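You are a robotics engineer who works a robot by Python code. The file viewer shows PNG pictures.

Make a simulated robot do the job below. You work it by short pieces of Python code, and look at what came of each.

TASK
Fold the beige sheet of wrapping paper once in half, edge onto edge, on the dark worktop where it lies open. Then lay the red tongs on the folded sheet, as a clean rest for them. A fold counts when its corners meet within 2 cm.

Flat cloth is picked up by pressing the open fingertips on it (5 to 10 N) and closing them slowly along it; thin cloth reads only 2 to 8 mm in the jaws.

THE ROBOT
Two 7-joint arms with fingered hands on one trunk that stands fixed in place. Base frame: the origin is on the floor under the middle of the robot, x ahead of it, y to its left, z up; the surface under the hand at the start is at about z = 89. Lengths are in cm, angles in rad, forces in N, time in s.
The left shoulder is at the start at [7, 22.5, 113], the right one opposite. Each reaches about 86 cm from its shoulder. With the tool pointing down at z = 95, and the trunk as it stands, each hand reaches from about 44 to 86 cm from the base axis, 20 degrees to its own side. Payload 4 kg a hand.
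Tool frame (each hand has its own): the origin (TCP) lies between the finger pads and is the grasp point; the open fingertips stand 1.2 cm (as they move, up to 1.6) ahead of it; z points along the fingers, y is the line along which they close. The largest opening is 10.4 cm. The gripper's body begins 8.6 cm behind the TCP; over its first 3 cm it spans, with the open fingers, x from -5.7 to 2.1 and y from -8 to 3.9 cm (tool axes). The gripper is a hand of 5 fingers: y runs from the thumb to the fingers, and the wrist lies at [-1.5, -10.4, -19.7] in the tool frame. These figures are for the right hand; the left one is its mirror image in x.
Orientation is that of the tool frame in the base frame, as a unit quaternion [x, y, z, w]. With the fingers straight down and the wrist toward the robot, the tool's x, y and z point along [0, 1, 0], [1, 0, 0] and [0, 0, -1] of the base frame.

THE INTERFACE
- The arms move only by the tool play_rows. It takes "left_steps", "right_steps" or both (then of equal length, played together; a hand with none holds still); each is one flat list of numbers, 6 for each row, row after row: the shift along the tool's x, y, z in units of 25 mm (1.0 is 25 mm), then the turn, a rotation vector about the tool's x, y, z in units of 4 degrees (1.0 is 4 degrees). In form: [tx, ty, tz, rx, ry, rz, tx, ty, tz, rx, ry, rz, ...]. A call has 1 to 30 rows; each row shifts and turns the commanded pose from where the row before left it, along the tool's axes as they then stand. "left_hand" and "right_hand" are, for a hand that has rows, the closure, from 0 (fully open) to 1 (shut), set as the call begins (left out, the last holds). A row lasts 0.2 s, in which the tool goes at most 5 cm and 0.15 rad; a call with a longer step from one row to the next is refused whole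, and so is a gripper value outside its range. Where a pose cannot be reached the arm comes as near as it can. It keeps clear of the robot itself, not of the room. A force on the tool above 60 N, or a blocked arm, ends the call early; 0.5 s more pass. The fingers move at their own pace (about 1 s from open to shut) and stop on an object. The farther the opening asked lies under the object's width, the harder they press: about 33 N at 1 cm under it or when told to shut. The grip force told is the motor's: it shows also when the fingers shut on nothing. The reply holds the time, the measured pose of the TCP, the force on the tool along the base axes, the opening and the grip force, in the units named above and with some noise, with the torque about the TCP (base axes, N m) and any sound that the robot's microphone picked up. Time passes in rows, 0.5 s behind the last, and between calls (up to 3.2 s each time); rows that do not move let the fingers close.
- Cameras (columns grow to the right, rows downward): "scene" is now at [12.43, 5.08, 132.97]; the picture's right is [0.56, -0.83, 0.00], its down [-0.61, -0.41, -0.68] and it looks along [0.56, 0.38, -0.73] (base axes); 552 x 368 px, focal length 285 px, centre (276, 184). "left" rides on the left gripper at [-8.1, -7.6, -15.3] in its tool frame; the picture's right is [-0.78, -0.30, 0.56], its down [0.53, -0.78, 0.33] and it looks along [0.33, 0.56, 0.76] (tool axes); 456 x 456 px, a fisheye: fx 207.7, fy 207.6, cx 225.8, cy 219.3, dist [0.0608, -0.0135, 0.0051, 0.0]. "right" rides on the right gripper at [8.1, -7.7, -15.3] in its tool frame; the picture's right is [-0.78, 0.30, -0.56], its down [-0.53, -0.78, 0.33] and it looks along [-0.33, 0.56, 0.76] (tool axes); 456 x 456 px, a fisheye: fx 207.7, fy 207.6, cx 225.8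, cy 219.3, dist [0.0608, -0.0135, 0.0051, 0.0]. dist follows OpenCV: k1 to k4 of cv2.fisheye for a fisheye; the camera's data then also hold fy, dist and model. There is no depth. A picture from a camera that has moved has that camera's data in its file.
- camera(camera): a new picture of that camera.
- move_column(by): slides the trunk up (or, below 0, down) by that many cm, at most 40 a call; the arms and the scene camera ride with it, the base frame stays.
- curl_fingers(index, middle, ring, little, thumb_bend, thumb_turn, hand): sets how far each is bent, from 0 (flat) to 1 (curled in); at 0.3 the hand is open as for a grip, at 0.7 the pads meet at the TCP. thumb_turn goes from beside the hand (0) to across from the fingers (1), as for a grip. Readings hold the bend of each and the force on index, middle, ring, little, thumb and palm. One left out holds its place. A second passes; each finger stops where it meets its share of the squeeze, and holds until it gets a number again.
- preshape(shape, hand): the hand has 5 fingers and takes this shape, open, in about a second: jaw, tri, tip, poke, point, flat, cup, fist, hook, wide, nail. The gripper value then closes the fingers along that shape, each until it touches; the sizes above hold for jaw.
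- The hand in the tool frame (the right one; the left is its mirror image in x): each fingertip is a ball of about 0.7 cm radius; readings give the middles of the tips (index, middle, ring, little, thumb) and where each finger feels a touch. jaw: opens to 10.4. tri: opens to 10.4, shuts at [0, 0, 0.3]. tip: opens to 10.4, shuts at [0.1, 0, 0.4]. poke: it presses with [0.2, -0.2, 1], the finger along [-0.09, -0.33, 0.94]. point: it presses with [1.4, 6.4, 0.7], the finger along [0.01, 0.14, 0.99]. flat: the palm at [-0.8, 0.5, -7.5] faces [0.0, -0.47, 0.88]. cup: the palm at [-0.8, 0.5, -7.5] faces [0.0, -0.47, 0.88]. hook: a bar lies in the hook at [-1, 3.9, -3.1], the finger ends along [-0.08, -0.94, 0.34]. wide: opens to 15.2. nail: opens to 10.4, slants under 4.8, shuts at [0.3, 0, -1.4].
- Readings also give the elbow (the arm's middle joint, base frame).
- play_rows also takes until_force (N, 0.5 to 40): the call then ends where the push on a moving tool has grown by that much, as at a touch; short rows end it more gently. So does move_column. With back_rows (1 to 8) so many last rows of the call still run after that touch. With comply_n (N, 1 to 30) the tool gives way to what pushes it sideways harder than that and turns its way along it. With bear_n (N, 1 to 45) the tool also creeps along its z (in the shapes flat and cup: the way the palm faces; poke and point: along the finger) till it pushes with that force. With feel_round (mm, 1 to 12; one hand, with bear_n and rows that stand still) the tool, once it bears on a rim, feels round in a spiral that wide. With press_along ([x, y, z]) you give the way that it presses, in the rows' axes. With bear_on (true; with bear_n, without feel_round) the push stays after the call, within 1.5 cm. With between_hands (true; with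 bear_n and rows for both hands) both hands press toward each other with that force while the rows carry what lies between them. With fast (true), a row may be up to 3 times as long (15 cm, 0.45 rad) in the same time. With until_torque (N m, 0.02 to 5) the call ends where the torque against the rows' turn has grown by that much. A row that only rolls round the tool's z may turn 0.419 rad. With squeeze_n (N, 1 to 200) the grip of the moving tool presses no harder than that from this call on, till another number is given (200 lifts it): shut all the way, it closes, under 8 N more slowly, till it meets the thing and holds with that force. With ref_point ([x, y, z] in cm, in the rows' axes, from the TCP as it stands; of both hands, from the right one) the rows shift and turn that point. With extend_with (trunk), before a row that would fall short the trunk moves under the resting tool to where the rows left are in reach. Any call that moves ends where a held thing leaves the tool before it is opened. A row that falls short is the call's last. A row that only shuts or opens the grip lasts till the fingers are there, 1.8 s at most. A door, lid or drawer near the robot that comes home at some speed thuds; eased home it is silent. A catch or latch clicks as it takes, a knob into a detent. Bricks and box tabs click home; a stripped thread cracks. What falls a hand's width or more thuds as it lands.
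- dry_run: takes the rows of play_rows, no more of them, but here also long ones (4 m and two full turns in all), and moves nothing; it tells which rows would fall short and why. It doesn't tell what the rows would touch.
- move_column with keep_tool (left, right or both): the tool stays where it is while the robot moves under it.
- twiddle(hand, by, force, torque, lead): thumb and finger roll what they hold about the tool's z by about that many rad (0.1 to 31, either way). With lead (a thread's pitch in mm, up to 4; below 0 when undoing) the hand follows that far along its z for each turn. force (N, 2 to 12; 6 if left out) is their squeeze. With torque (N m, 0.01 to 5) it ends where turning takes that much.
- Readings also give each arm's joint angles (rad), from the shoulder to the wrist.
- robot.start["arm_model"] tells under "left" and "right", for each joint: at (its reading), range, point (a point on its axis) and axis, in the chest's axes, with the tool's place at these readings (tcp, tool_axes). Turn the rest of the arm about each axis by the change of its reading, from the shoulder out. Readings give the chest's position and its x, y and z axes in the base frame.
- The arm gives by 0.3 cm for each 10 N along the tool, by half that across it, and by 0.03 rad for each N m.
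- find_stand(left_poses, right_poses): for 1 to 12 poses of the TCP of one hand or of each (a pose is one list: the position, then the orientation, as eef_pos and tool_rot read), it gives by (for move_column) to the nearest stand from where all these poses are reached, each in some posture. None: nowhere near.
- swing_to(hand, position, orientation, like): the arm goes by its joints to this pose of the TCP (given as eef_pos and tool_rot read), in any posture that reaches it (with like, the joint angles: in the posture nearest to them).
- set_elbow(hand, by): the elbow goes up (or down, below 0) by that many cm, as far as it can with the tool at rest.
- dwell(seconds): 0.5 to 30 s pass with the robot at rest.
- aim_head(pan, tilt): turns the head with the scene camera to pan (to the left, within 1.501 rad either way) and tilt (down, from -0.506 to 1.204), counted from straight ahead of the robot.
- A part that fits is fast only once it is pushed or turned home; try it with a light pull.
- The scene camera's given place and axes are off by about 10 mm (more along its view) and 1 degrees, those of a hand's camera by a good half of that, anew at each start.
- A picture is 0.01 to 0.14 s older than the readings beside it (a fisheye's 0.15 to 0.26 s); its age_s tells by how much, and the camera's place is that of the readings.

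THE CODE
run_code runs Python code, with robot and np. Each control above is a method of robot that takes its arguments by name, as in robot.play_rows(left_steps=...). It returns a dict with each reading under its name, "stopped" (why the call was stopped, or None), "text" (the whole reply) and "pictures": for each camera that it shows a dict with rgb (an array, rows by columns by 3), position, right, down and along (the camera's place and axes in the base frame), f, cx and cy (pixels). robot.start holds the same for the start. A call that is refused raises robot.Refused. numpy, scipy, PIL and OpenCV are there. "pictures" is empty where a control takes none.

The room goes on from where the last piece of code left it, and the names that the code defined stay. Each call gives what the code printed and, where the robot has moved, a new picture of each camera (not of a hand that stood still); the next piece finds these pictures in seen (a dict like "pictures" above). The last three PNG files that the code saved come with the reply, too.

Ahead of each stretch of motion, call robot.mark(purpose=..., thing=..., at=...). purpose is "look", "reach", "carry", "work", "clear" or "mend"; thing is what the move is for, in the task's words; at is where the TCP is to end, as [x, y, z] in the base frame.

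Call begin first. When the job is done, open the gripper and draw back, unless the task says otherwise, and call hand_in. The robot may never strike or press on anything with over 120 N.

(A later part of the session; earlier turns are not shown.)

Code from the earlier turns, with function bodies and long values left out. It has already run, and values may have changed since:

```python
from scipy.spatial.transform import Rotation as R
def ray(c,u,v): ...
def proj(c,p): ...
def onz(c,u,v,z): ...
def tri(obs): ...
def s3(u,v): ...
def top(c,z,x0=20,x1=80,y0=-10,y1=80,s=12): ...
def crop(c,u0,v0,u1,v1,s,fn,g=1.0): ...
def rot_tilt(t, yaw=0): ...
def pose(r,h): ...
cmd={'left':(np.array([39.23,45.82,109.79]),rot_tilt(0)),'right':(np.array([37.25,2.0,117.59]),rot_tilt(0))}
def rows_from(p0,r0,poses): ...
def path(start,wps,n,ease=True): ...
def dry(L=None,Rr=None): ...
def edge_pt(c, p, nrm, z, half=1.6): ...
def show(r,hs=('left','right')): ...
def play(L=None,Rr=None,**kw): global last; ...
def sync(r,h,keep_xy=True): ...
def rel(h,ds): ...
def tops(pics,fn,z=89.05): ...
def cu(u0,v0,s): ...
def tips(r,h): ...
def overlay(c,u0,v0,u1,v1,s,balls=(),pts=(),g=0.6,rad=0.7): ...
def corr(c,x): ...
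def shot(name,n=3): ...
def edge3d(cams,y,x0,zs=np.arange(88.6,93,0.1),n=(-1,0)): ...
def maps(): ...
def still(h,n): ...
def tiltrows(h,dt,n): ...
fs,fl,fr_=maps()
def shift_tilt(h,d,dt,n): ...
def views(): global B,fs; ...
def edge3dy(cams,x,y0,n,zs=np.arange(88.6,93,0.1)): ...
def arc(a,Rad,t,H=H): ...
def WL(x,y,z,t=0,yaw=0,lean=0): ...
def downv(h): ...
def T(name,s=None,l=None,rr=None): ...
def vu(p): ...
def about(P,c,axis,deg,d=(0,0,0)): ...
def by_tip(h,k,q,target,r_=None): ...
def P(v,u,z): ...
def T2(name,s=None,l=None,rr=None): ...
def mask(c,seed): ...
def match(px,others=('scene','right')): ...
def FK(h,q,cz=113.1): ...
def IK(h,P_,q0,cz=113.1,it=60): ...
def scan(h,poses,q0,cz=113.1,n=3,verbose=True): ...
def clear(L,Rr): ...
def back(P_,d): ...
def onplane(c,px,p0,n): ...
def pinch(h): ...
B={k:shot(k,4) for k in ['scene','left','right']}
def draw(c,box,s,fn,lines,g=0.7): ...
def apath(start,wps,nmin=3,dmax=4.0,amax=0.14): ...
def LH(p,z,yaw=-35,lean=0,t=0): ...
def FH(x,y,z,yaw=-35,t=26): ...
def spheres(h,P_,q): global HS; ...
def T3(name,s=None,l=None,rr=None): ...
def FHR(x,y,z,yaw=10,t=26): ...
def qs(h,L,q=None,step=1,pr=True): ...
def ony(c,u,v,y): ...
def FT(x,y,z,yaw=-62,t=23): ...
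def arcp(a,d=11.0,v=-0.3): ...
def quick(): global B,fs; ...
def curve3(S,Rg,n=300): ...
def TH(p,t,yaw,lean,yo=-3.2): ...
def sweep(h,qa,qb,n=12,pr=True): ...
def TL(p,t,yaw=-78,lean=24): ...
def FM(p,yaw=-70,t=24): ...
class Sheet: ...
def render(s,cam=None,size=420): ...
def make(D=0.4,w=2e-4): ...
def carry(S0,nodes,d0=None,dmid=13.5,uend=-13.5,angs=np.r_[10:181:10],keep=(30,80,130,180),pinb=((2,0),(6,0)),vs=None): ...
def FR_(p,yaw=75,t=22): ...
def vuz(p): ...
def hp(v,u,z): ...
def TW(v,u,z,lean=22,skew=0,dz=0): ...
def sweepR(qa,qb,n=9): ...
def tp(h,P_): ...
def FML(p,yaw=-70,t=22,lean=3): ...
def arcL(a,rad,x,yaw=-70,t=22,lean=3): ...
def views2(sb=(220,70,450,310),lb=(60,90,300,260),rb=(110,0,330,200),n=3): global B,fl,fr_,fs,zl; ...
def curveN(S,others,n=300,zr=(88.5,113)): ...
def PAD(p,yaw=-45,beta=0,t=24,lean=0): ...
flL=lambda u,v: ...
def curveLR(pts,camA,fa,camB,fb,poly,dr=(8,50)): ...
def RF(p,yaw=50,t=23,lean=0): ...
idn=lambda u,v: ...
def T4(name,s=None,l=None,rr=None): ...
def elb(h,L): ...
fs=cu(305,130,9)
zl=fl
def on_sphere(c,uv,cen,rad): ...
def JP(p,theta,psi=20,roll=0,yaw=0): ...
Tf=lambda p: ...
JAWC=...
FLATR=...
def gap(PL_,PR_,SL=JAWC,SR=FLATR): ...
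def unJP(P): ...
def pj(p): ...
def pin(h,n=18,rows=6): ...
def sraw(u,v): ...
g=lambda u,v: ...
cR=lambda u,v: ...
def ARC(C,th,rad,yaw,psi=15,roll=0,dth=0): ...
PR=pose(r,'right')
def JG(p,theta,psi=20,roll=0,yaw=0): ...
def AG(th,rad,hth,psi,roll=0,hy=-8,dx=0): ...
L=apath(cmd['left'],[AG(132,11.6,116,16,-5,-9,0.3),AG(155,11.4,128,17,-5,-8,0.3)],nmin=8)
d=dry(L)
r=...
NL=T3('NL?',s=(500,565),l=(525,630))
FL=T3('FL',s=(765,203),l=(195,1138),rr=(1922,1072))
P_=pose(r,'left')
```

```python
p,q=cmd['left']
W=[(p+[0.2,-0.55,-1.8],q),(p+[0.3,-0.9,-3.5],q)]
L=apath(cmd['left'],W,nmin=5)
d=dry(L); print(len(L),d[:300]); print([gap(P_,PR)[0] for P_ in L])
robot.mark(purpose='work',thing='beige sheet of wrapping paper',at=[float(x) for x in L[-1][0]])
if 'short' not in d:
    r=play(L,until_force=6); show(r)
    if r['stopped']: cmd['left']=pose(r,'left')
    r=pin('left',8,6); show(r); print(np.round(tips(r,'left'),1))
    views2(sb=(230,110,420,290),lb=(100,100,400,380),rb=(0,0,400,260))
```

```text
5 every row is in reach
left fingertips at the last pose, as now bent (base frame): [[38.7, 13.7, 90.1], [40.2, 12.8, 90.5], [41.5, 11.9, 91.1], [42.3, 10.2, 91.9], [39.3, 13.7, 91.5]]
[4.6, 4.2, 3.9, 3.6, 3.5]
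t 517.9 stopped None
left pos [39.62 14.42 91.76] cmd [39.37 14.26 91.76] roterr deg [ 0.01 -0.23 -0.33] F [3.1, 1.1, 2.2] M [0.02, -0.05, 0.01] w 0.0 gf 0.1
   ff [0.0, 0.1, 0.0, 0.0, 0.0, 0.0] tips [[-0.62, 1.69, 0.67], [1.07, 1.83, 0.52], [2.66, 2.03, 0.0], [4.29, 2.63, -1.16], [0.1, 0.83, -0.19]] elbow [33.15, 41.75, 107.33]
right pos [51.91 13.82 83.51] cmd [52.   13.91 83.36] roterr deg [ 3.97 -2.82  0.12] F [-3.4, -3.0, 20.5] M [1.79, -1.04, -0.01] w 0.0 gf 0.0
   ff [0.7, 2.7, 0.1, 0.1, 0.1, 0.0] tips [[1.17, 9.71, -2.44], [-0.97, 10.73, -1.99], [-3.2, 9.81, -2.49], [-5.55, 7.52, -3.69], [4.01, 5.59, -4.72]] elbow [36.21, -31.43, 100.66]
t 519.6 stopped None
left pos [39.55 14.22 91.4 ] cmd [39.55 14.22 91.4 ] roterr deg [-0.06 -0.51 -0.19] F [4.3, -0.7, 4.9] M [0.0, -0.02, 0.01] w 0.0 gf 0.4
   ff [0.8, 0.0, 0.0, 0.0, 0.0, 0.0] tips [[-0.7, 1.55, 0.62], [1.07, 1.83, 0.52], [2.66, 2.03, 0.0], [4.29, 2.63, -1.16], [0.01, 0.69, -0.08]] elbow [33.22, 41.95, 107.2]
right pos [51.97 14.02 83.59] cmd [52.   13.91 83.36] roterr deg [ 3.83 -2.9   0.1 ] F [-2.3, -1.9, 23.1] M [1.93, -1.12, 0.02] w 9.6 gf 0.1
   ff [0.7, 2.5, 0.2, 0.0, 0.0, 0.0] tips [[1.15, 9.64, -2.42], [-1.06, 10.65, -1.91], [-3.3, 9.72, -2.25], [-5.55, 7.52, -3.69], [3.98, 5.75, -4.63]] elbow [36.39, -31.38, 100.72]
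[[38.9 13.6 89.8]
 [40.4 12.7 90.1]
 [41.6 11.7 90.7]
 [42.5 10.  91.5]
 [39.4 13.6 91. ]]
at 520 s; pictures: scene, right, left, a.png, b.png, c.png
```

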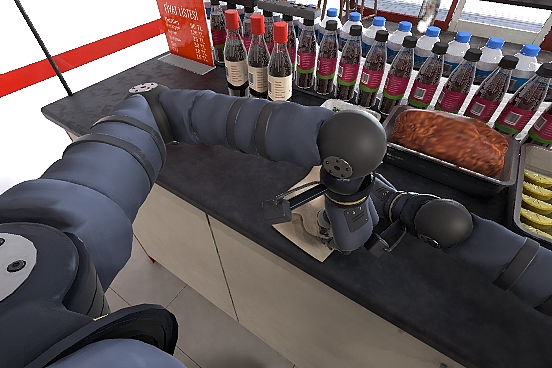

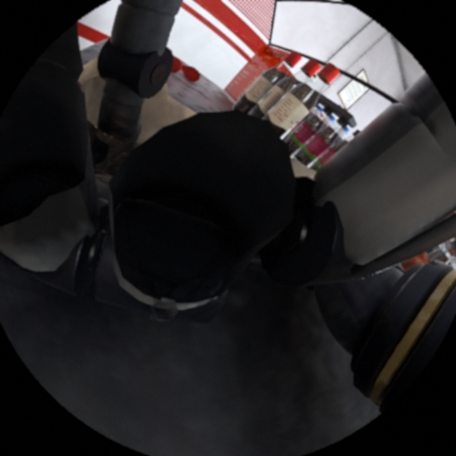

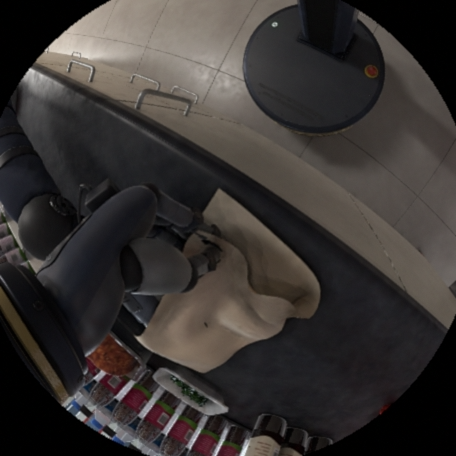

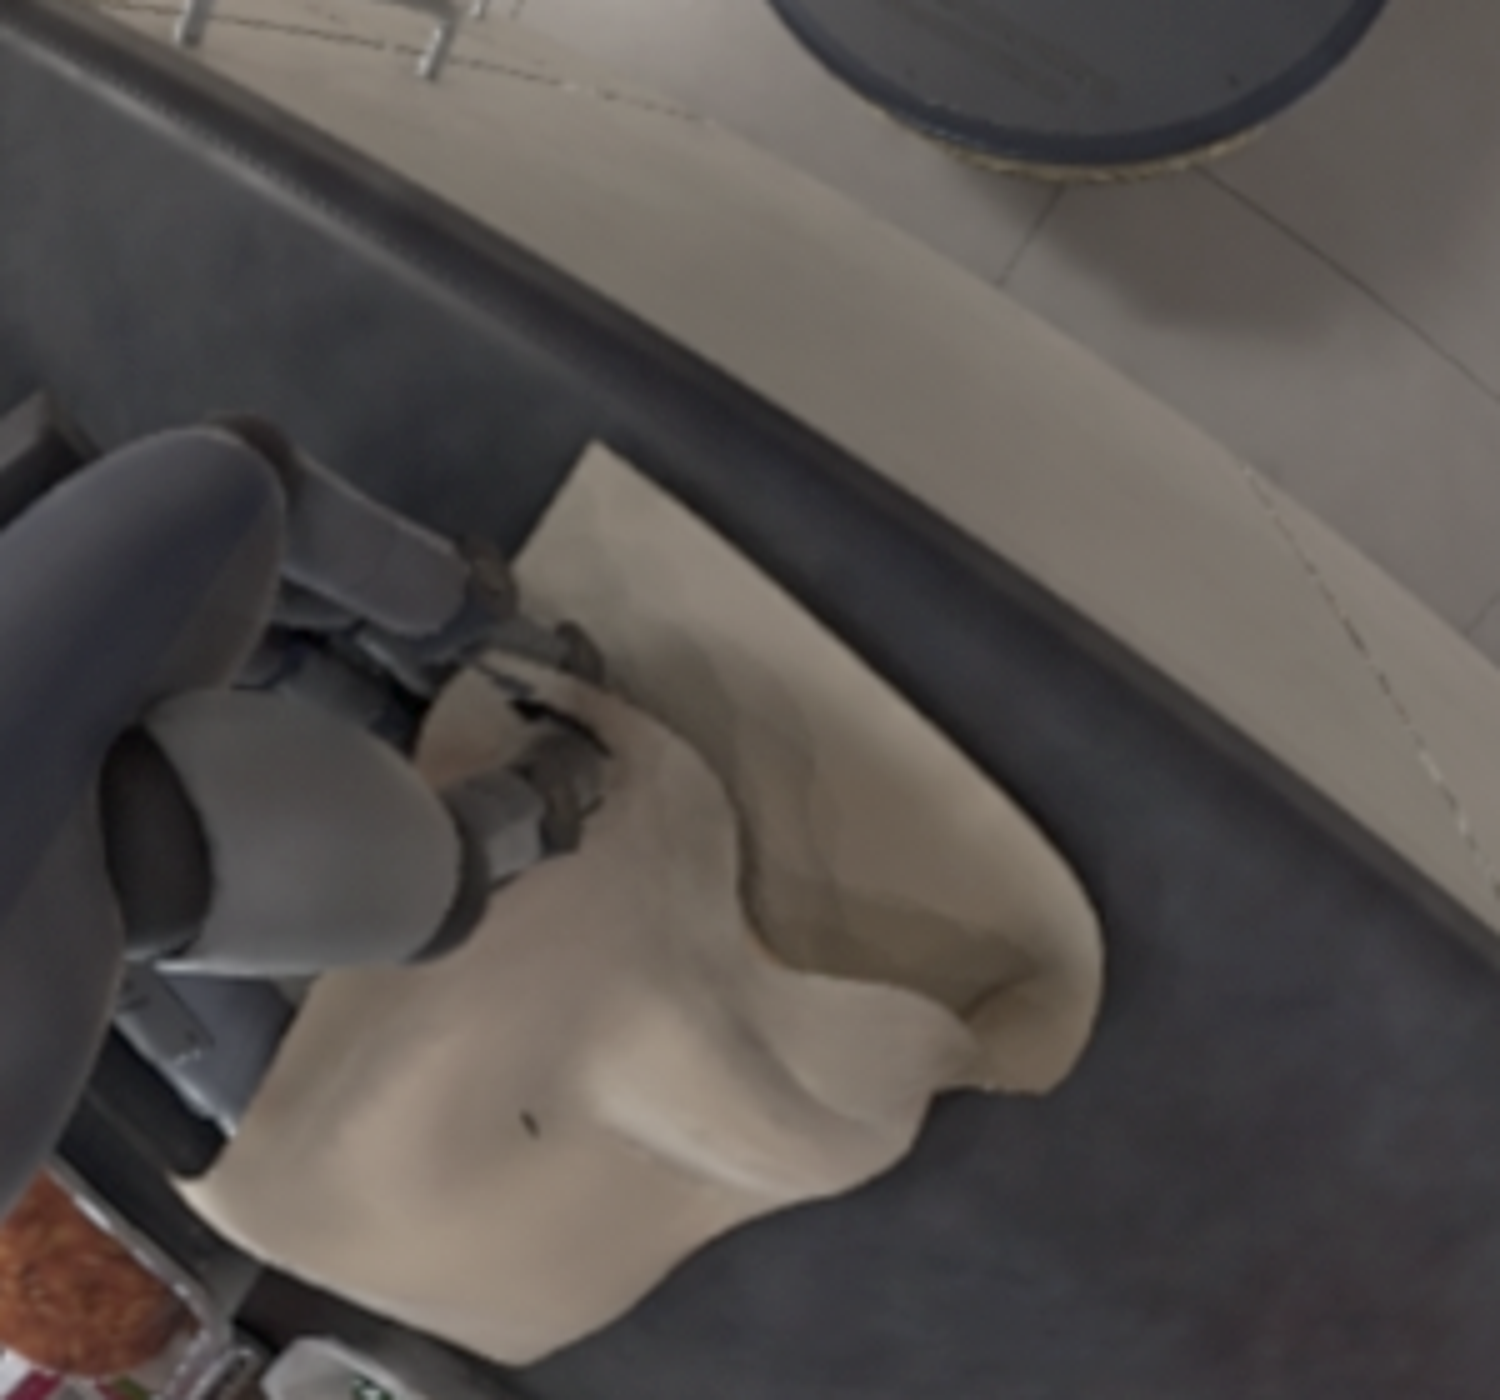

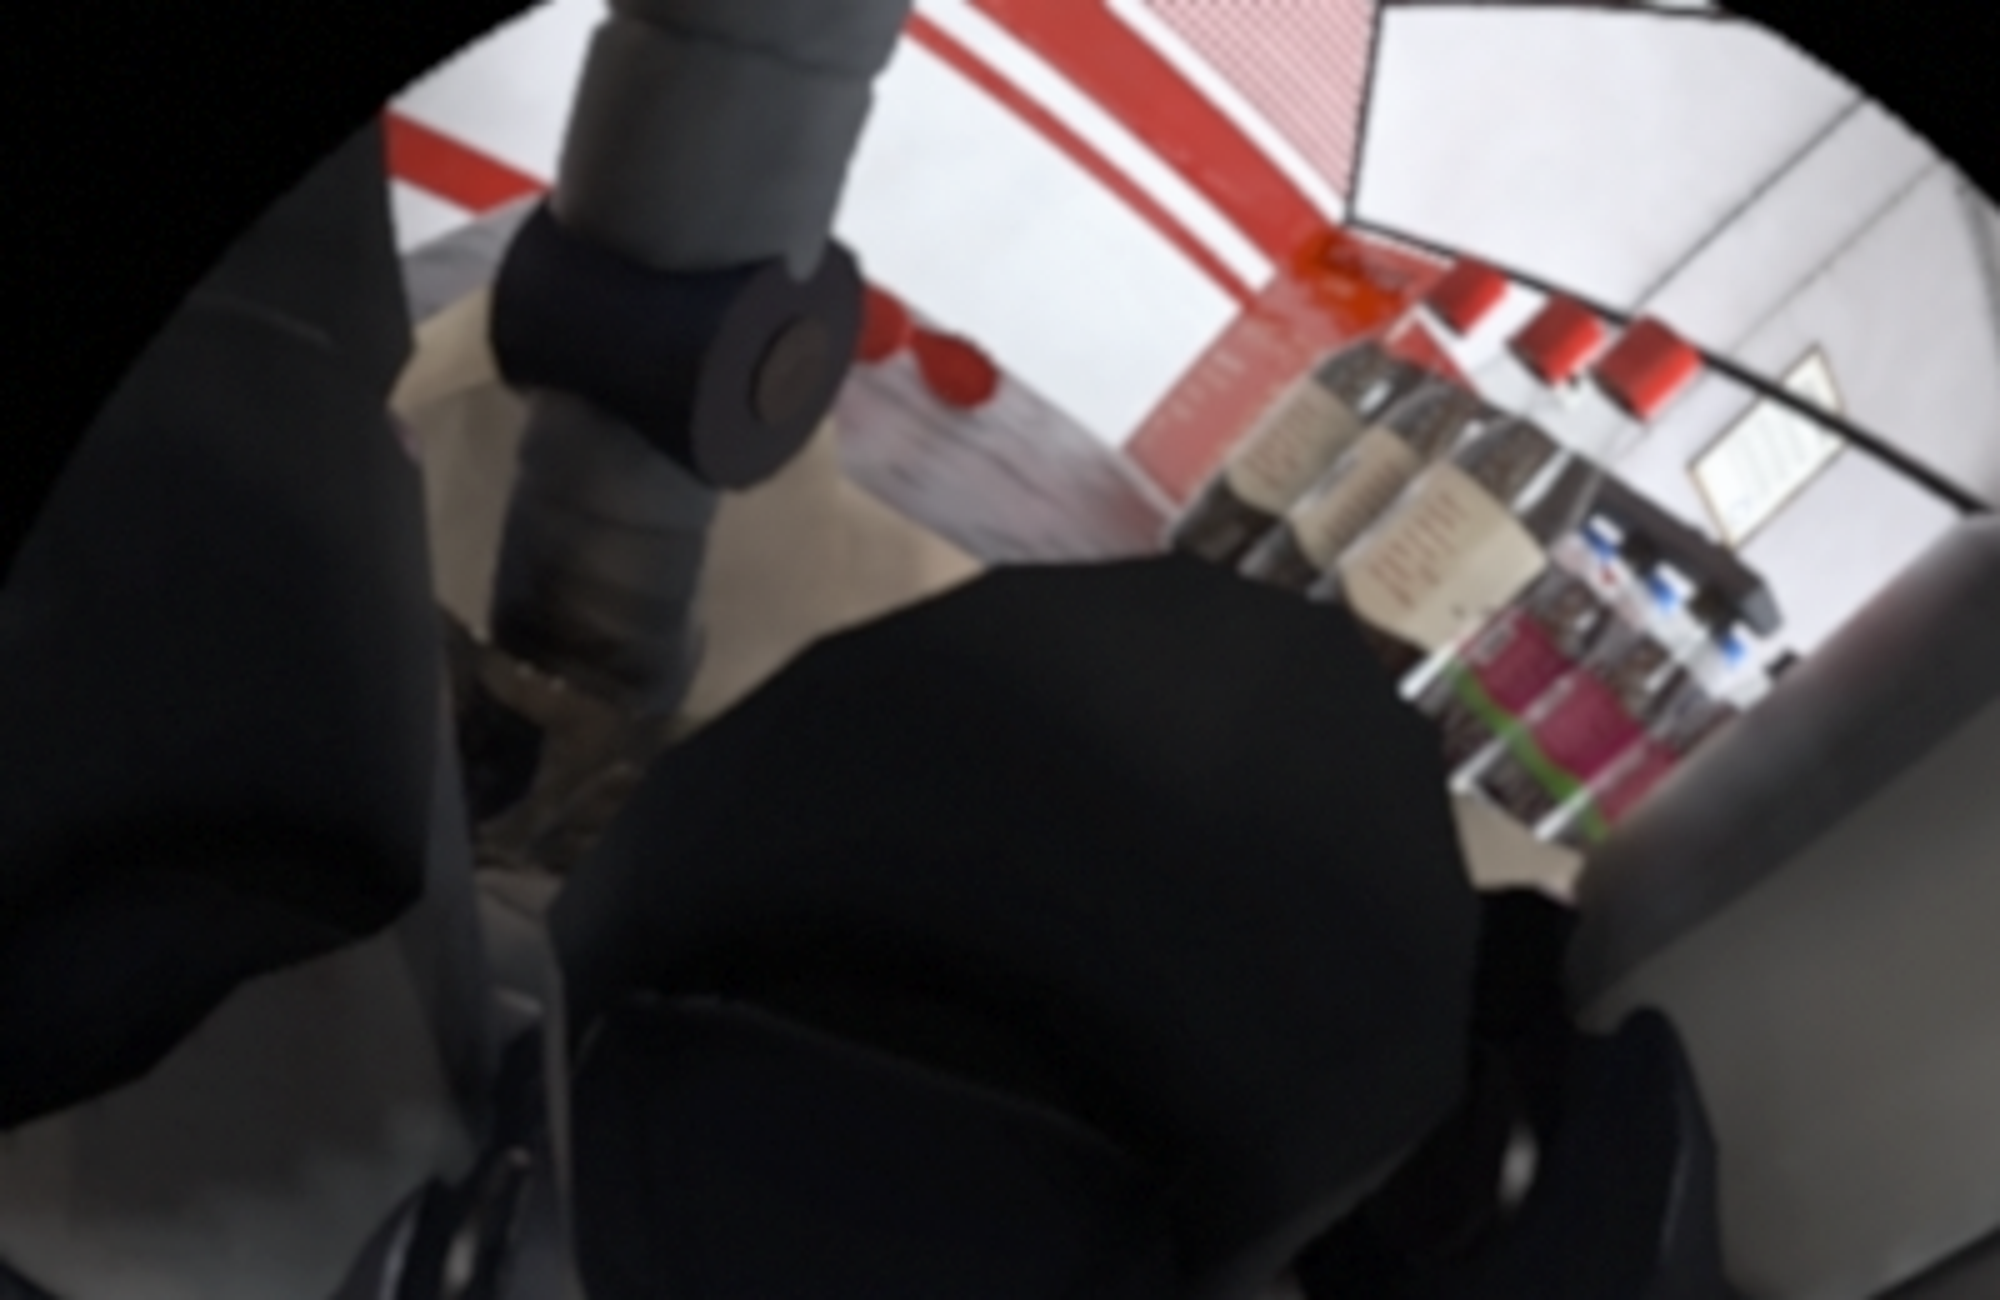

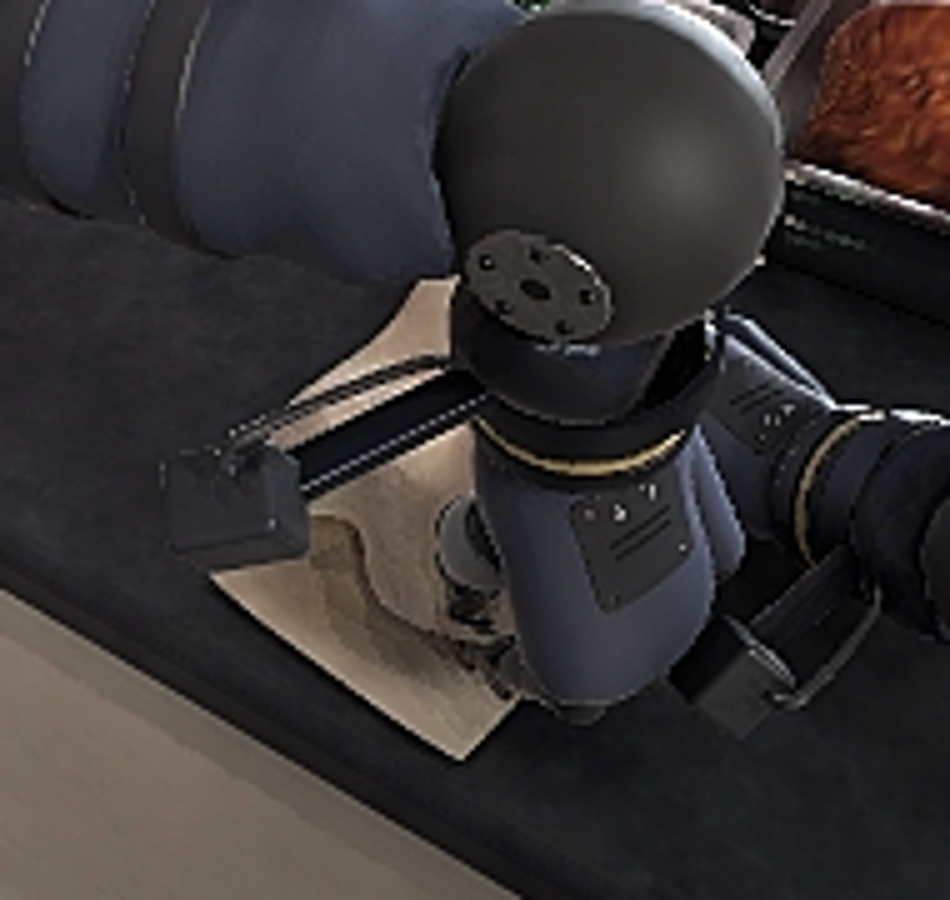

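```python
PL=pose(r,'left'); PR=pose(r,'right')
print(np.round(np.c_[PL[0]+PL[1].apply(JAWC[:,:3]),JAWC[:,3]],1))
print(np.round(np.c_[PR[0]+PR[1].apply(FLATR[:,:3]),FLATR[:,3]],1)[-6:])
lens=np.array([8.1,-7.7,-15.3])
print('lens now',PR[0]+PR[1].apply(lens),B['right']['position'])
Pf=RF((57.2,21.7,90.3),63,18); print('lens free',Pf[0]+Pf[1].apply(lens))
for t in (16,14): 
    Pf=RF((57.2,21.7,90.3),63,t); print(t,'lens free',Pf[0]+Pf[1].apply(lens), np.round(tp('right',Pf)[:,2],1), np.round((Pf[0]+Pf[1].apply(FLATR[:,:3]))[:,2]-FLATR[:,3],1).min())
crop(B['scene'],320,190,410,270,11,'c.png',1.0); crop(B['left'],50,150,200,260,7,'a.png',0.6)
```

```text
[[39.2 14.3 90.6  0.8]
 [40.6 13.8 90.9  0.8]
 [41.9 13.2 91.9  0.8]
 [43.  11.8 93.   0.8]
 [39.9 15.1 91.6  0.9]
 [38.2 12.4 91.   1. ]
 [39.7 11.7 91.4  1. ]
 [41.1 11.1 92.2  1. ]
 [42.2 10.2 93.3  1. ]
 [36.9 10.2 92.1  1.1]
 [38.5  9.3 92.3  1.1]
 [40.   8.8 93.1  1.1]
 [41.3  8.2 94.4  1.1]
 [35.4  8.4 95.9  1.5]
 [37.1  7.7 96.2  1.5]
 [38.6  7.  96.9  1.5]
 [39.9  6.3 97.9  1.5]
 [39.2 14.9 94.3  1.1]
 [38.3 14.4 98.1  1.4]]
[[55.1 10.6 92.7  1.5]
 [49.6  9.6 92.9  2.6]
 [52.7  8.1 92.9  2.6]
 [47.8  6.1 93.4  2.6]
 [50.9  4.5 93.4  2.6]
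 [47.5  2.3 95.2  4. ]]
lens now [38.71  6.16 94.6 ] [38.65  6.38 94.84]
lens free [39.22  6.68 97.31]
16 lens free [39.34  6.91 98.05] [90.5 90.2 90.3 91.1 91.5] 89.5
14 lens free [39.47  7.17 98.79] [90.5 90.2 90.3 91.2 91.7] 89.5
at 520 s; pictures: c.png, a.png
```

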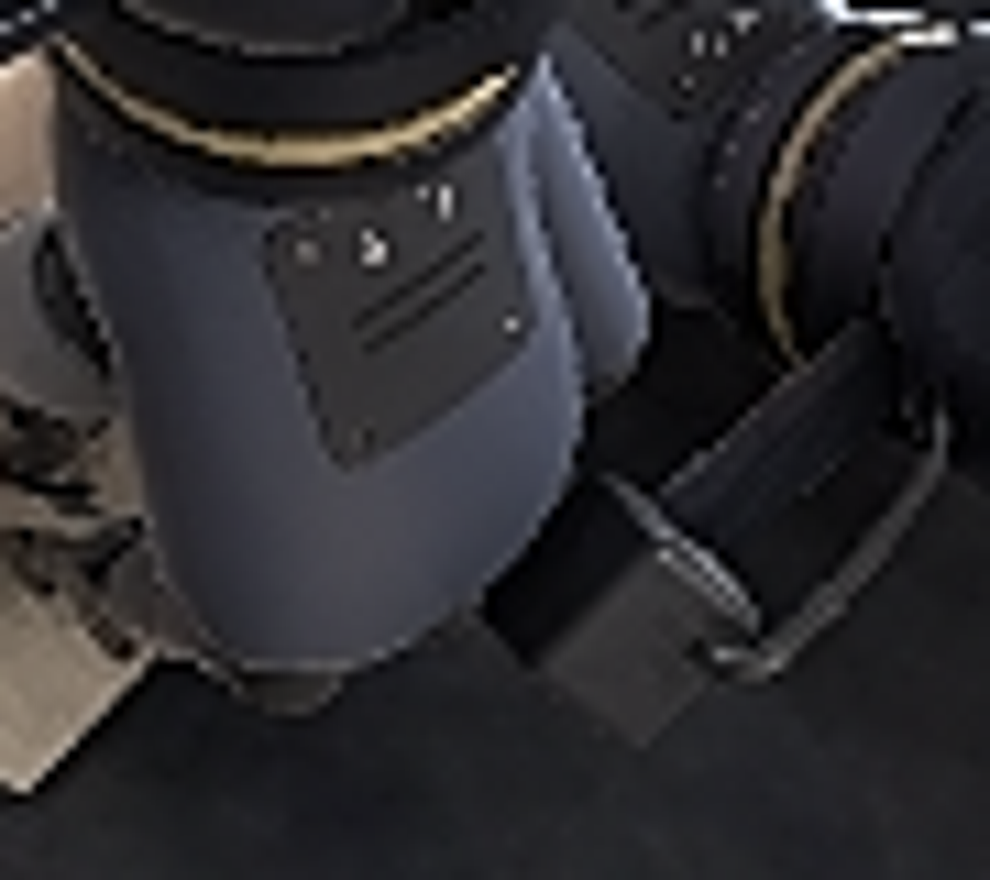

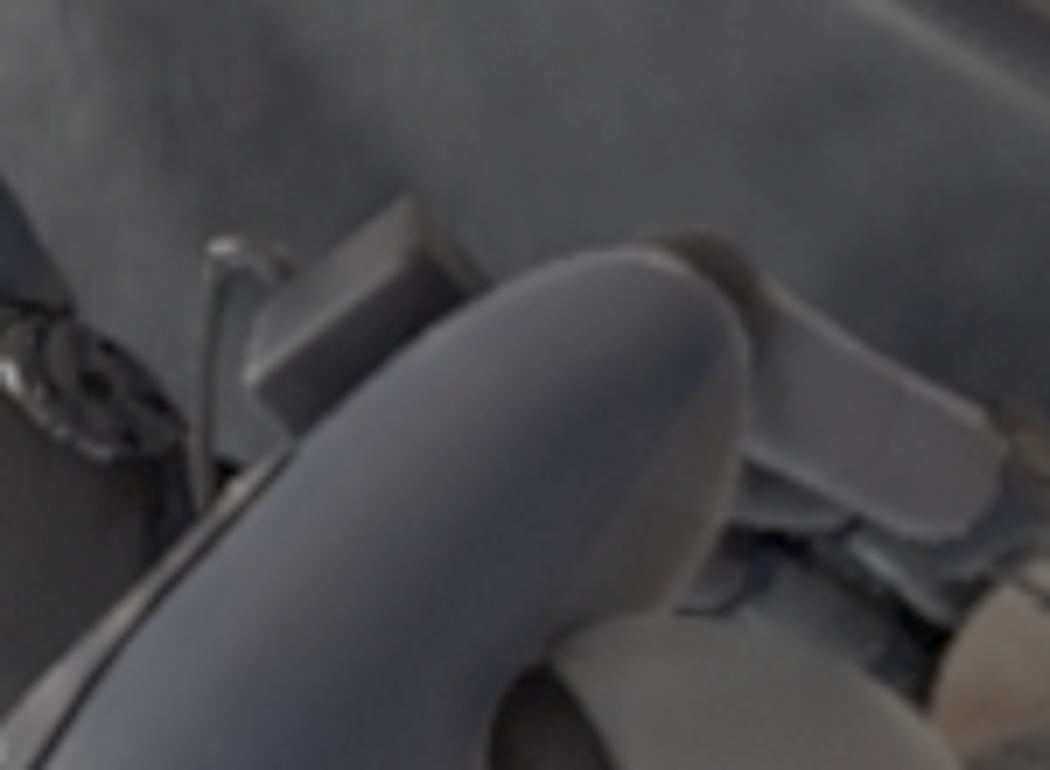

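```python
import re,ast
def sync(h):
    t=robot.dry_run(**{h+'_steps':[0]*6})['text']
    m=re.search(h+r' fingertips at the last pose[^:]*: (\[\[.*?\]\])',t); W=np.array(ast.literal_eval(m.group(1)))
    Tl=np.array(r[h+'_fingertips']); q=cmd[h][1]
    p=(W-q.apply(Tl)).mean(0); print(h,'internal cmd',np.round(p,2),'resid',np.round(np.abs(W-q.apply(Tl)-p).max(),2),'measured',pose(r,h)[0])
    cmd[h]=(p,q)
sync('right'); sync('left')
FLATR=np.vstack([FLATR,[[8.6,-8.6,-16.4,2.6],[4.5,-9.5,-18,1.3]]]) if len(FLATR)==22 else FLATR
Pm=pose(r,'right'); print(gap(PL,Pm))
lensw=Pm[0]+Pm[1].apply(lens)
ax=np.array([np.sin(np.radians(63)),-np.cos(np.radians(63)),0])
def rot_about(P_,c,rv): 
    Q_=R.from_rotvec(rv); return (c+Q_.apply(P_[0]-c),Q_*P_[1])
P1=rot_about(Pm,lensw,ax*np.radians(1.5)); P1=(P1[0]+[0,-0.3,-0.05],P1[1]); print(np.round(tp('right',P1),1))
P2=(P1[0]+[0.3,-5,0.2],P1[1]); P3=RF((57.5,3.5,91),66,20)
Rr=path(cmd['right'],[P1],4,ease=False)+apath(P1,[P2,P3],nmin=9)
d=dry(None,Rr); print(len(Rr),d[:300]); print([gap(PL,P_)[0] for P_ in Rr]); print(elb('right',Rr))
qr=qs('right',Rr,pr=False)[-1][0]; c,rad_=spheres('right',Rr[-1],qr); print(np.round(np.c_[c,rad_],1)[-11:].tolist())
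```

```text
right internal cmd [51.89 13.7  81.85] resid 0.12 measured [51.97 14.02 83.59]
left internal cmd [39.4  14.34 91.17] resid 0.06 measured [39.55 14.22 91.4 ]
(3.2, (np.int64(12), np.int64(19)), 89.8)
[[54.5 21.5 90. ]
 [57.  21.5 90. ]
 [58.6 19.6 90. ]
 [59.4 16.3 90.4]
 [50.  18.8 90.4]]
13 every row is in reach
right fingertips at the last pose, as now bent (base frame): [[54.9, 3.4, 91.1], [57.5, 3.5, 91.0], [59.1, 1.7, 91.1], [60.0, -1.5, 91.6], [50.6, 0.5, 91.9]]
[3.5, 3.5, 3.4, 3.3, 3.9, 5.0, 6.1, 6.1, 6.9, 7.9, 8.9, 9.7, 10.4]
([[37.0, -31.0, 102.0], [36.0, -32.0, 101.0], [35.0, -37.0, 103.0], [34.0, -41.0, 111.0], [34.0, -41.0, 119.0], [34.0, -41.0, 119.0]], array([ 1.84,  0.64, -2.35,  1.83, -2.31, -0.09, -2.37]), np.float64(0.0))
[[49.3, -16.0, 97.7, 4.0], [47.4, -20.2, 100.5, 5.5], [39.3, -13.6, 98.1, 2.8], [43.3, -16.0, 98.4, 1.5], [45.3, -23.4, 103.2, 5.5], [43.3, -26.4, 105.8, 5.5], [41.4, -29.4, 108.4, 5.5], [39.5, -32.3, 111.1, 5.5], [37.5, -35.3, 113.7, 5.5], [35.6, -38.2, 116.3, 5.5], [33.6, -41.2, 118.9, 5.5]]
at 520 s; pictures: scene
```

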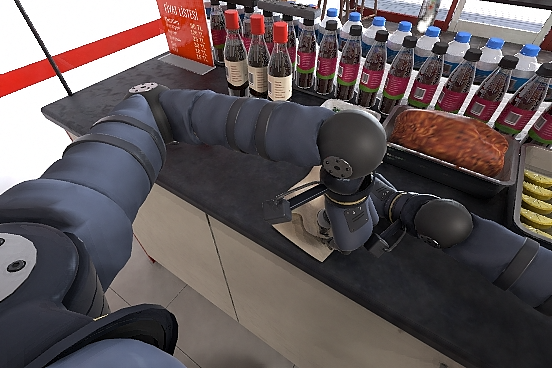

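```python
robot.mark(purpose='clear',thing='beige sheet of wrapping paper',at=[float(x) for x in Rr[-1][0]])
r=play(None,Rr[:4]); show(r); print(np.round(tips(r,'right'),1))
if abs(r['right_contact_force'][2])<5:
    r=play(None,Rr[4:]); show(r)
views2(sb=(230,110,440,290),lb=(60,140,360,420),rb=(100,0,400,260))
```

```text
t 521.0 stopped None
left pos [39.54 14.25 91.23] cmd [39.4  14.34 91.17] roterr deg [-0.24 -0.11 -0.2 ] F [-0.4, -1.8, 7.5] M [-0.05, 0.1, 0.02] w 0.0 gf 0.4
   ff [0.1, 0.0, 0.0, 0.0, 0.0, 0.1] tips [[-0.9, 1.46, 0.63], [1.07, 1.83, 0.4], [2.66, 2.03, 0.0], [4.29, 2.63, -1.16], [0.15, 0.57, -0.15]] elbow [33.22, 41.95, 107.2]
right pos [52.2  14.06 84.23] cmd [52.1  13.97 83.88] roterr deg [ 0.46 -0.53 -0.29] F [0.6, -0.1, 4.4] M [0.3, -0.11, -0.02] w 9.6 gf 0.0
   ff [0.0, 0.2, 0.0, 0.0, 0.0, 0.1] tips [[1.04, 9.01, -1.92], [-1.06, 9.94, -1.34], [-3.3, 9.78, -2.44], [-5.55, 7.52, -3.69], [3.98, 5.75, -4.63]] elbow [36.02, -31.76, 99.82]
[[54.6 21.1 89.7]
 [56.9 21.1 89.6]
 [58.6 19.6 90.6]
 [59.4 16.3 90.8]
 [50.  18.8 90.8]]
t 524.1 stopped None
left pos [39.57 14.39 91.12] cmd [39.4  14.34 91.17] roterr deg [-0.31  0.05 -0.29] F [0.1, -0.4, 5.6] M [-0.06, 0.03, -0.02] w 0.0 gf 0.0
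   ff [0.1, 0.1, 0.0, 0.1, 0.0, 0.1] tips [[-0.93, 1.23, 0.55], [1.07, 1.83, 0.4], [2.66, 2.03, 0.0], [4.29, 2.63, -1.16], [0.18, 0.57, -0.11]] elbow [32.93, 41.64, 107.35]
right pos [52.69 -4.33 85.6 ] cmd [52.71 -4.55 85.51] roterr deg [-0.37 -0.21 -0.32] F [-0.5, 0.2, 0.2] M [-0.02, -0.03, 0.0] w 9.6 gf 0.0
   ff [0.0, 0.1, 0.1, 0.0, 0.0, 0.0] tips [[1.08, 9.61, -2.4], [-1.13, 10.68, -1.95], [-3.3, 9.78, -2.44], [-5.55, 7.52, -3.69], [4.01, 5.66, -4.62]] elbow [33.96, -40.46, 119.57]
at 524 s; pictures: scene, right, a.png, b.png, c.png
```

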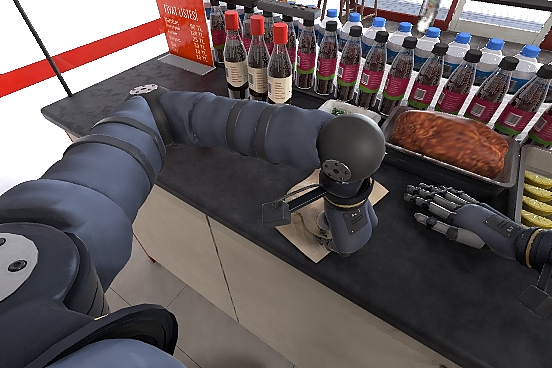

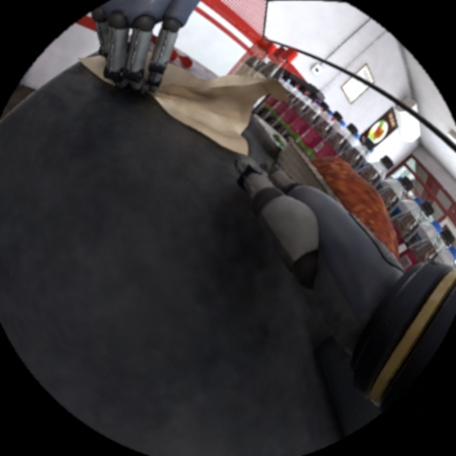

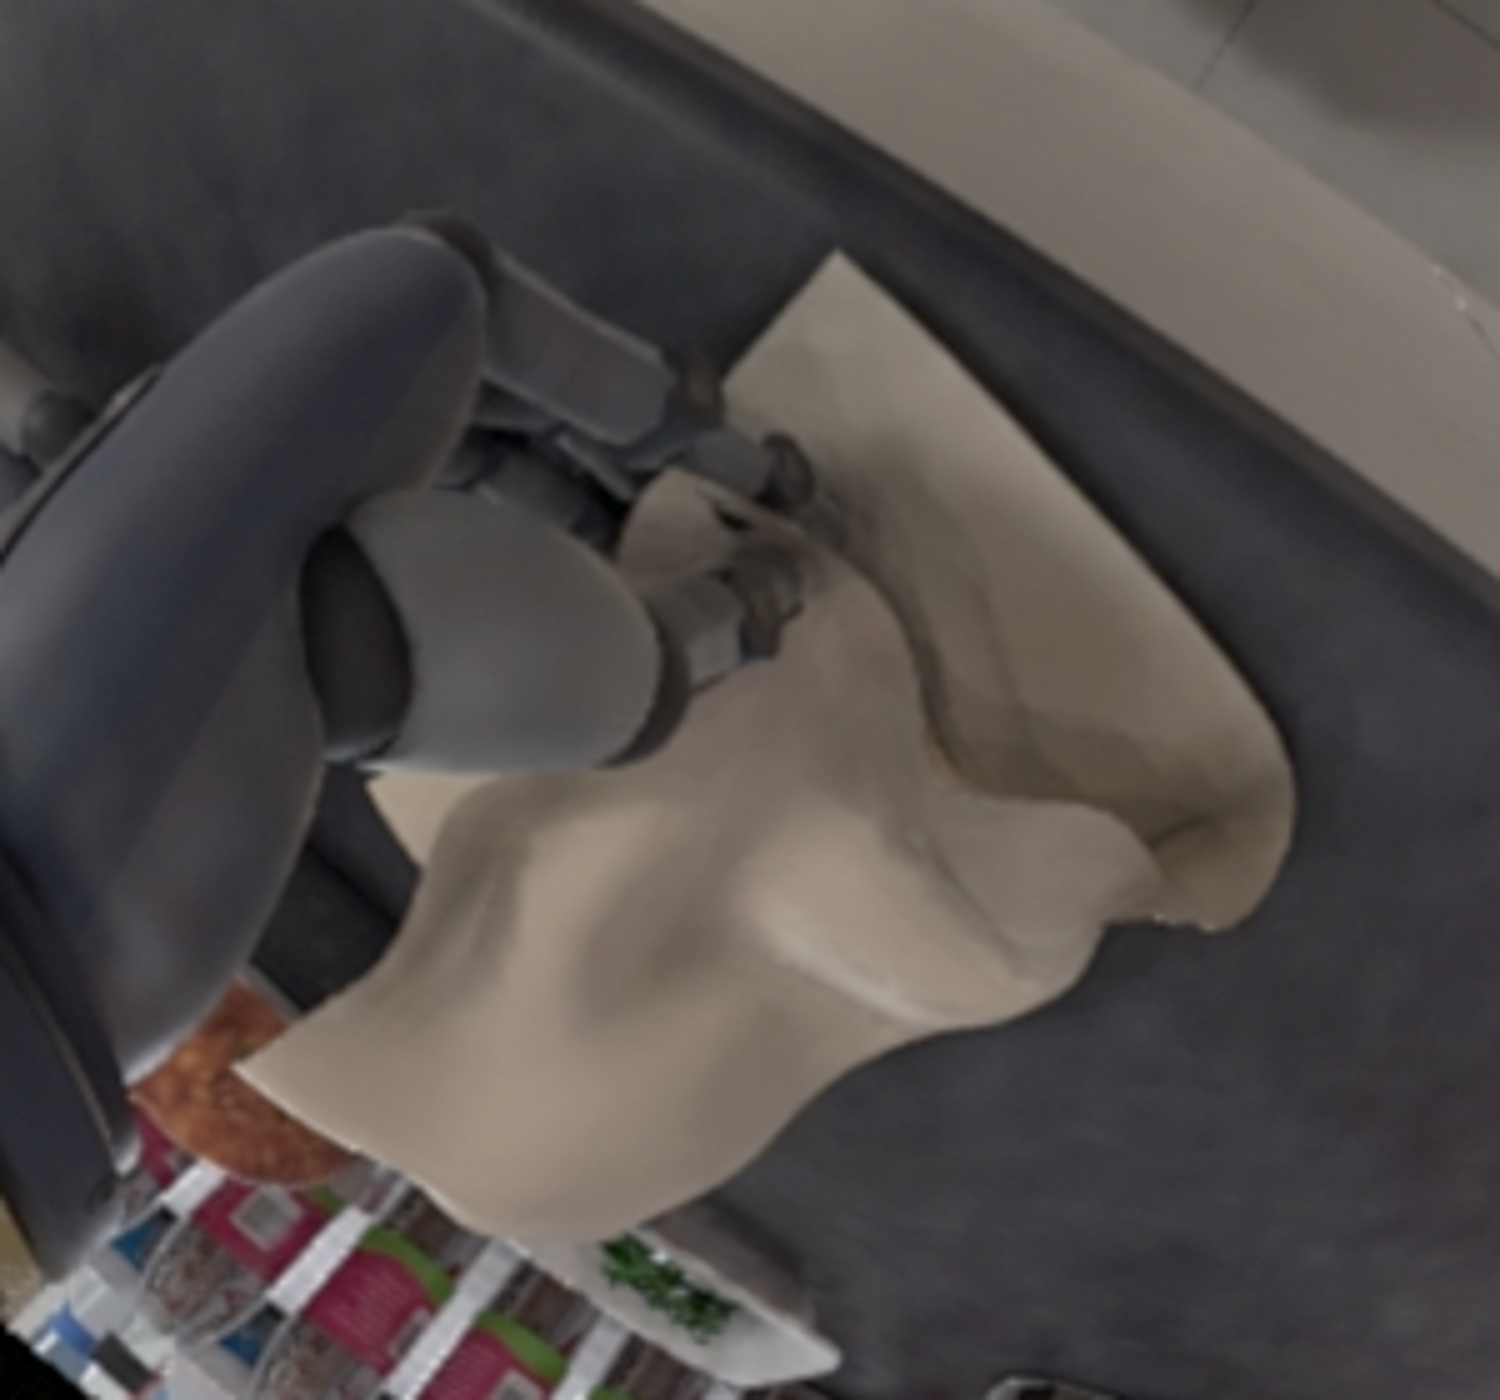

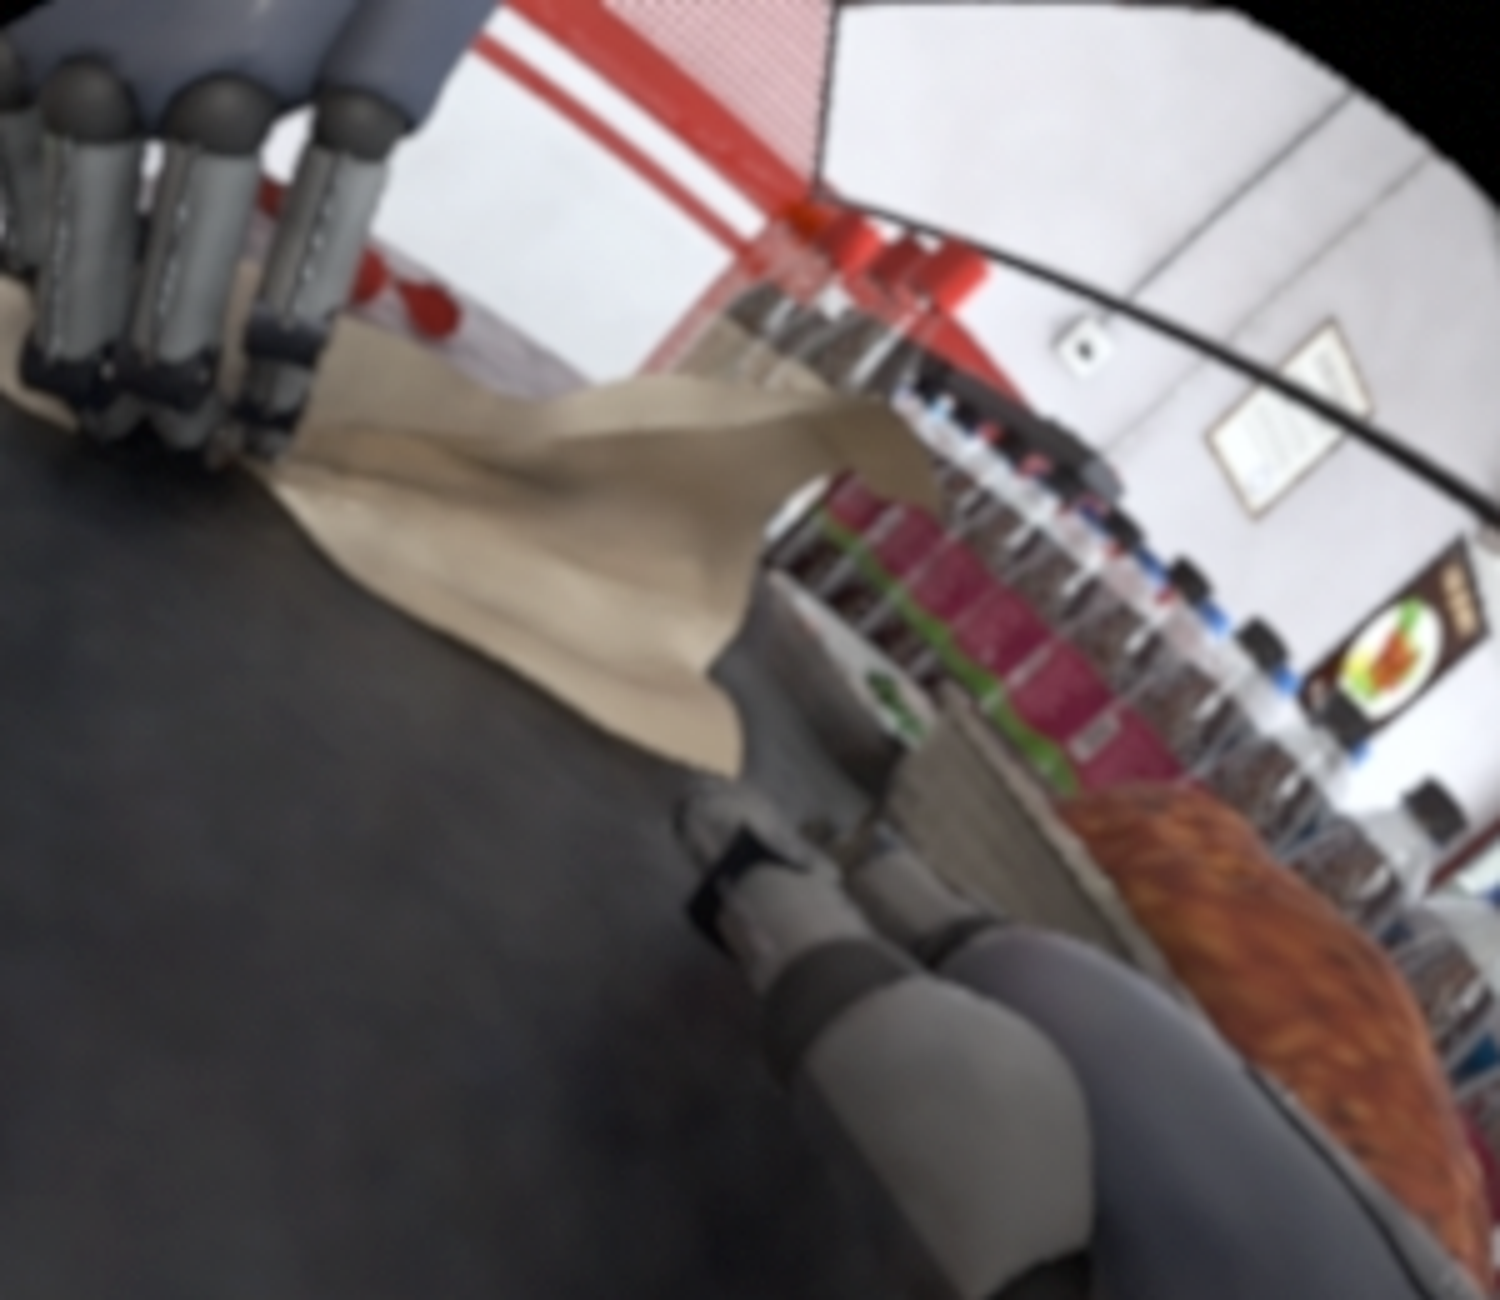

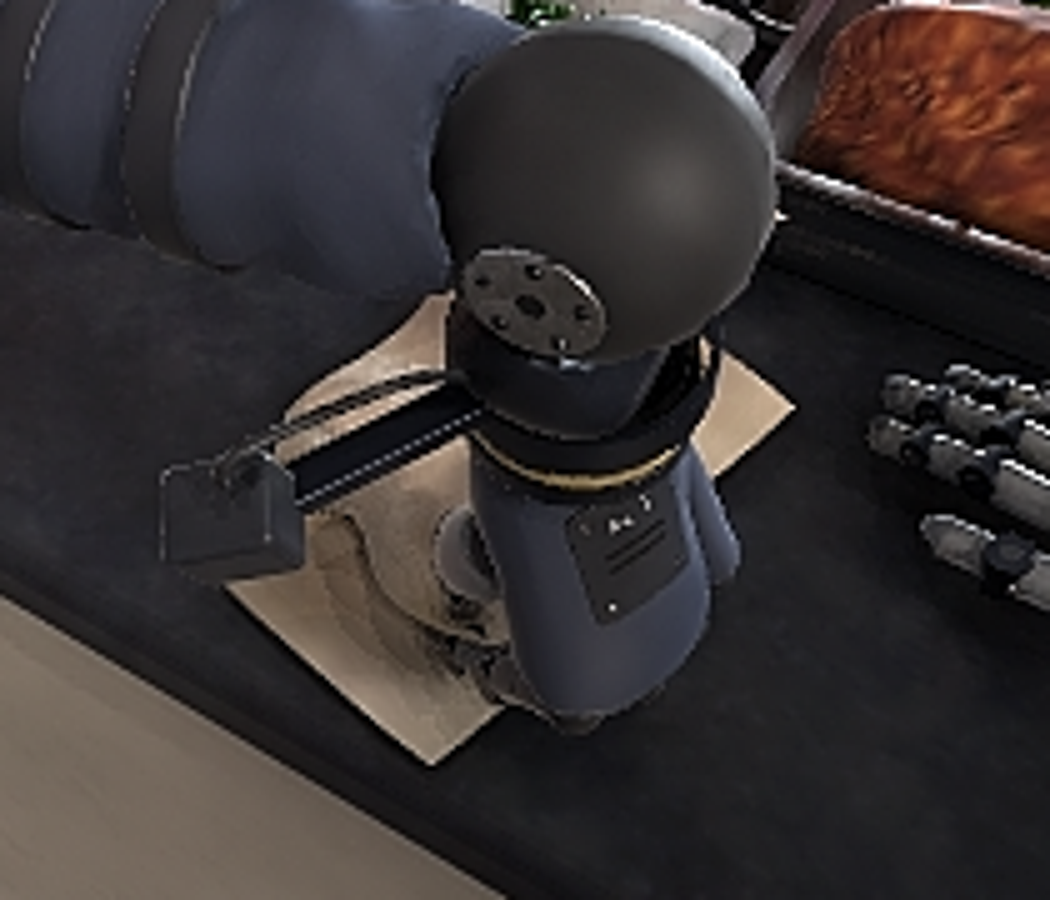

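```python
for k in B: print(k, B[k]['position'])
NR=T3('NR',s=(432,767),l=(838,250))
FR=T3('FR',s=(796,407),l=(367,783),rr=(738,778))
FL=T3('FL',s=(787,217),l=(235,1070),rr=(940,503))
Rp=[(738,778),(743,730),(710,672),(745,620),(765,545),(790,500),(840,472),(880,480),(940,503)]
```

```text
scene [ 11.67   4.95 133.07]
left [ 27.86  15.85 105.27]
right [ 40.04 -12.    97.4 ]
NR [34.1 11.9 89.5] err 1.1
FR [55.1  7.1 90.7] err 0.5
FL [56.  10.1 98.8] err 3.0
(pts, camA, fa, camB, fb, poly, dr=(8, 50))
at 524 s; pictures: none, as the robot has not moved
```

```python
print('far edge of flap'); curveLR([(235,1070),(300,1120),(380,1170),(440,1210),(500,1240),(570,1245)],B['left'],zl,B['right'],fr_,Rp[3:])
print('open edge of flap'); curveLR([(300,1020),(370,975),(405,920),(430,850),(470,795),(540,772)],B['left'],zl,B['right'],fr_,[(940,503),(925,450),(890,405),(820,405),(740,385),(660,377),(550,402),(470,375),(340,315)])
print('fold silhouette',[np.round(onz(B['left'],*zl(*uv),91.5),1).tolist() for uv in [(1290,830),(1220,930),(1100,935),(1030,1010),(900,1045),(800,1110),(700,1195),(570,1245)]])
print('base far edge',[np.round(onz(B['right'],*fr_(*uv),z),1).tolist() for uv in [(743,730),(710,672),(745,620)] for z in (89.5,90.5)])
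print('base right edge',[np.round(onz(B['right'],*fr_(*uv),z),1).tolist() for uv in [(550,695),(350,580),(275,490)] for z in (89.5,90.5)])
```

```text
far edge of flap
(235, 1070) [56.2 10.3 99.1] 3.7 scene px [483. 496.]
(300, 1120) [57.2 12.2 98.7] 0.1 scene px [440. 472.]
(380, 1170) [57.4 14.5 98.3] 0.1 scene px [380. 457.]
(440, 1210) [57.9 16.3 98. ] 0.0 scene px [340. 441.]
(500, 1240) [58.1 18.  97.6] 0.1 scene px [300. 431.]
(570, 1245) [58.6 19.6 96.4] 0.0 scene px [263. 434.]
open edge of flap
(300, 1020) [52.  11.3 98.2] 0.1 scene px [408. 571.]
(370, 975) [50.  12.  96.9] 0.1 scene px [361. 619.]
(405, 920) [48.8 12.  96. ] 0.2 scene px [344. 660.]
(430, 850) [47.7 11.5 94.9] 0.2 scene px [338. 704.]
(470, 795) [46.1 11.6 94.2] 0.1 scene px [313. 744.]
(540, 772) [44.5 12.6 93.8] 0.1 scene px [267. 769.]
fold silhouette [[37.3, 23.6, 91.5], [39.9, 24.3, 91.5], [41.6, 22.8, 91.5], [44.6, 23.3, 91.5], [48.2, 22.1, 91.5], [53.3, 22.0, 91.5], [62.2, 22.6, 91.5], [75.6, 21.7, 91.5]]
base far edge [[60.0, 14.9, 89.5], [57.5, 11.5, 90.5], [60.1, 18.6, 89.5], [57.5, 14.8, 90.5], [67.3, 30.6, 89.5], [63.9, 25.2, 90.5]]
base right edge [[50.8, 8.8, 89.5], [49.4, 6.1, 90.5], [45.5, 9.2, 89.5], [44.8, 6.5, 90.5], [43.6, 12.2, 89.5], [43.1, 9.1, 90.5]]
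at 524 s; pictures: none, as the robot has not moved
```

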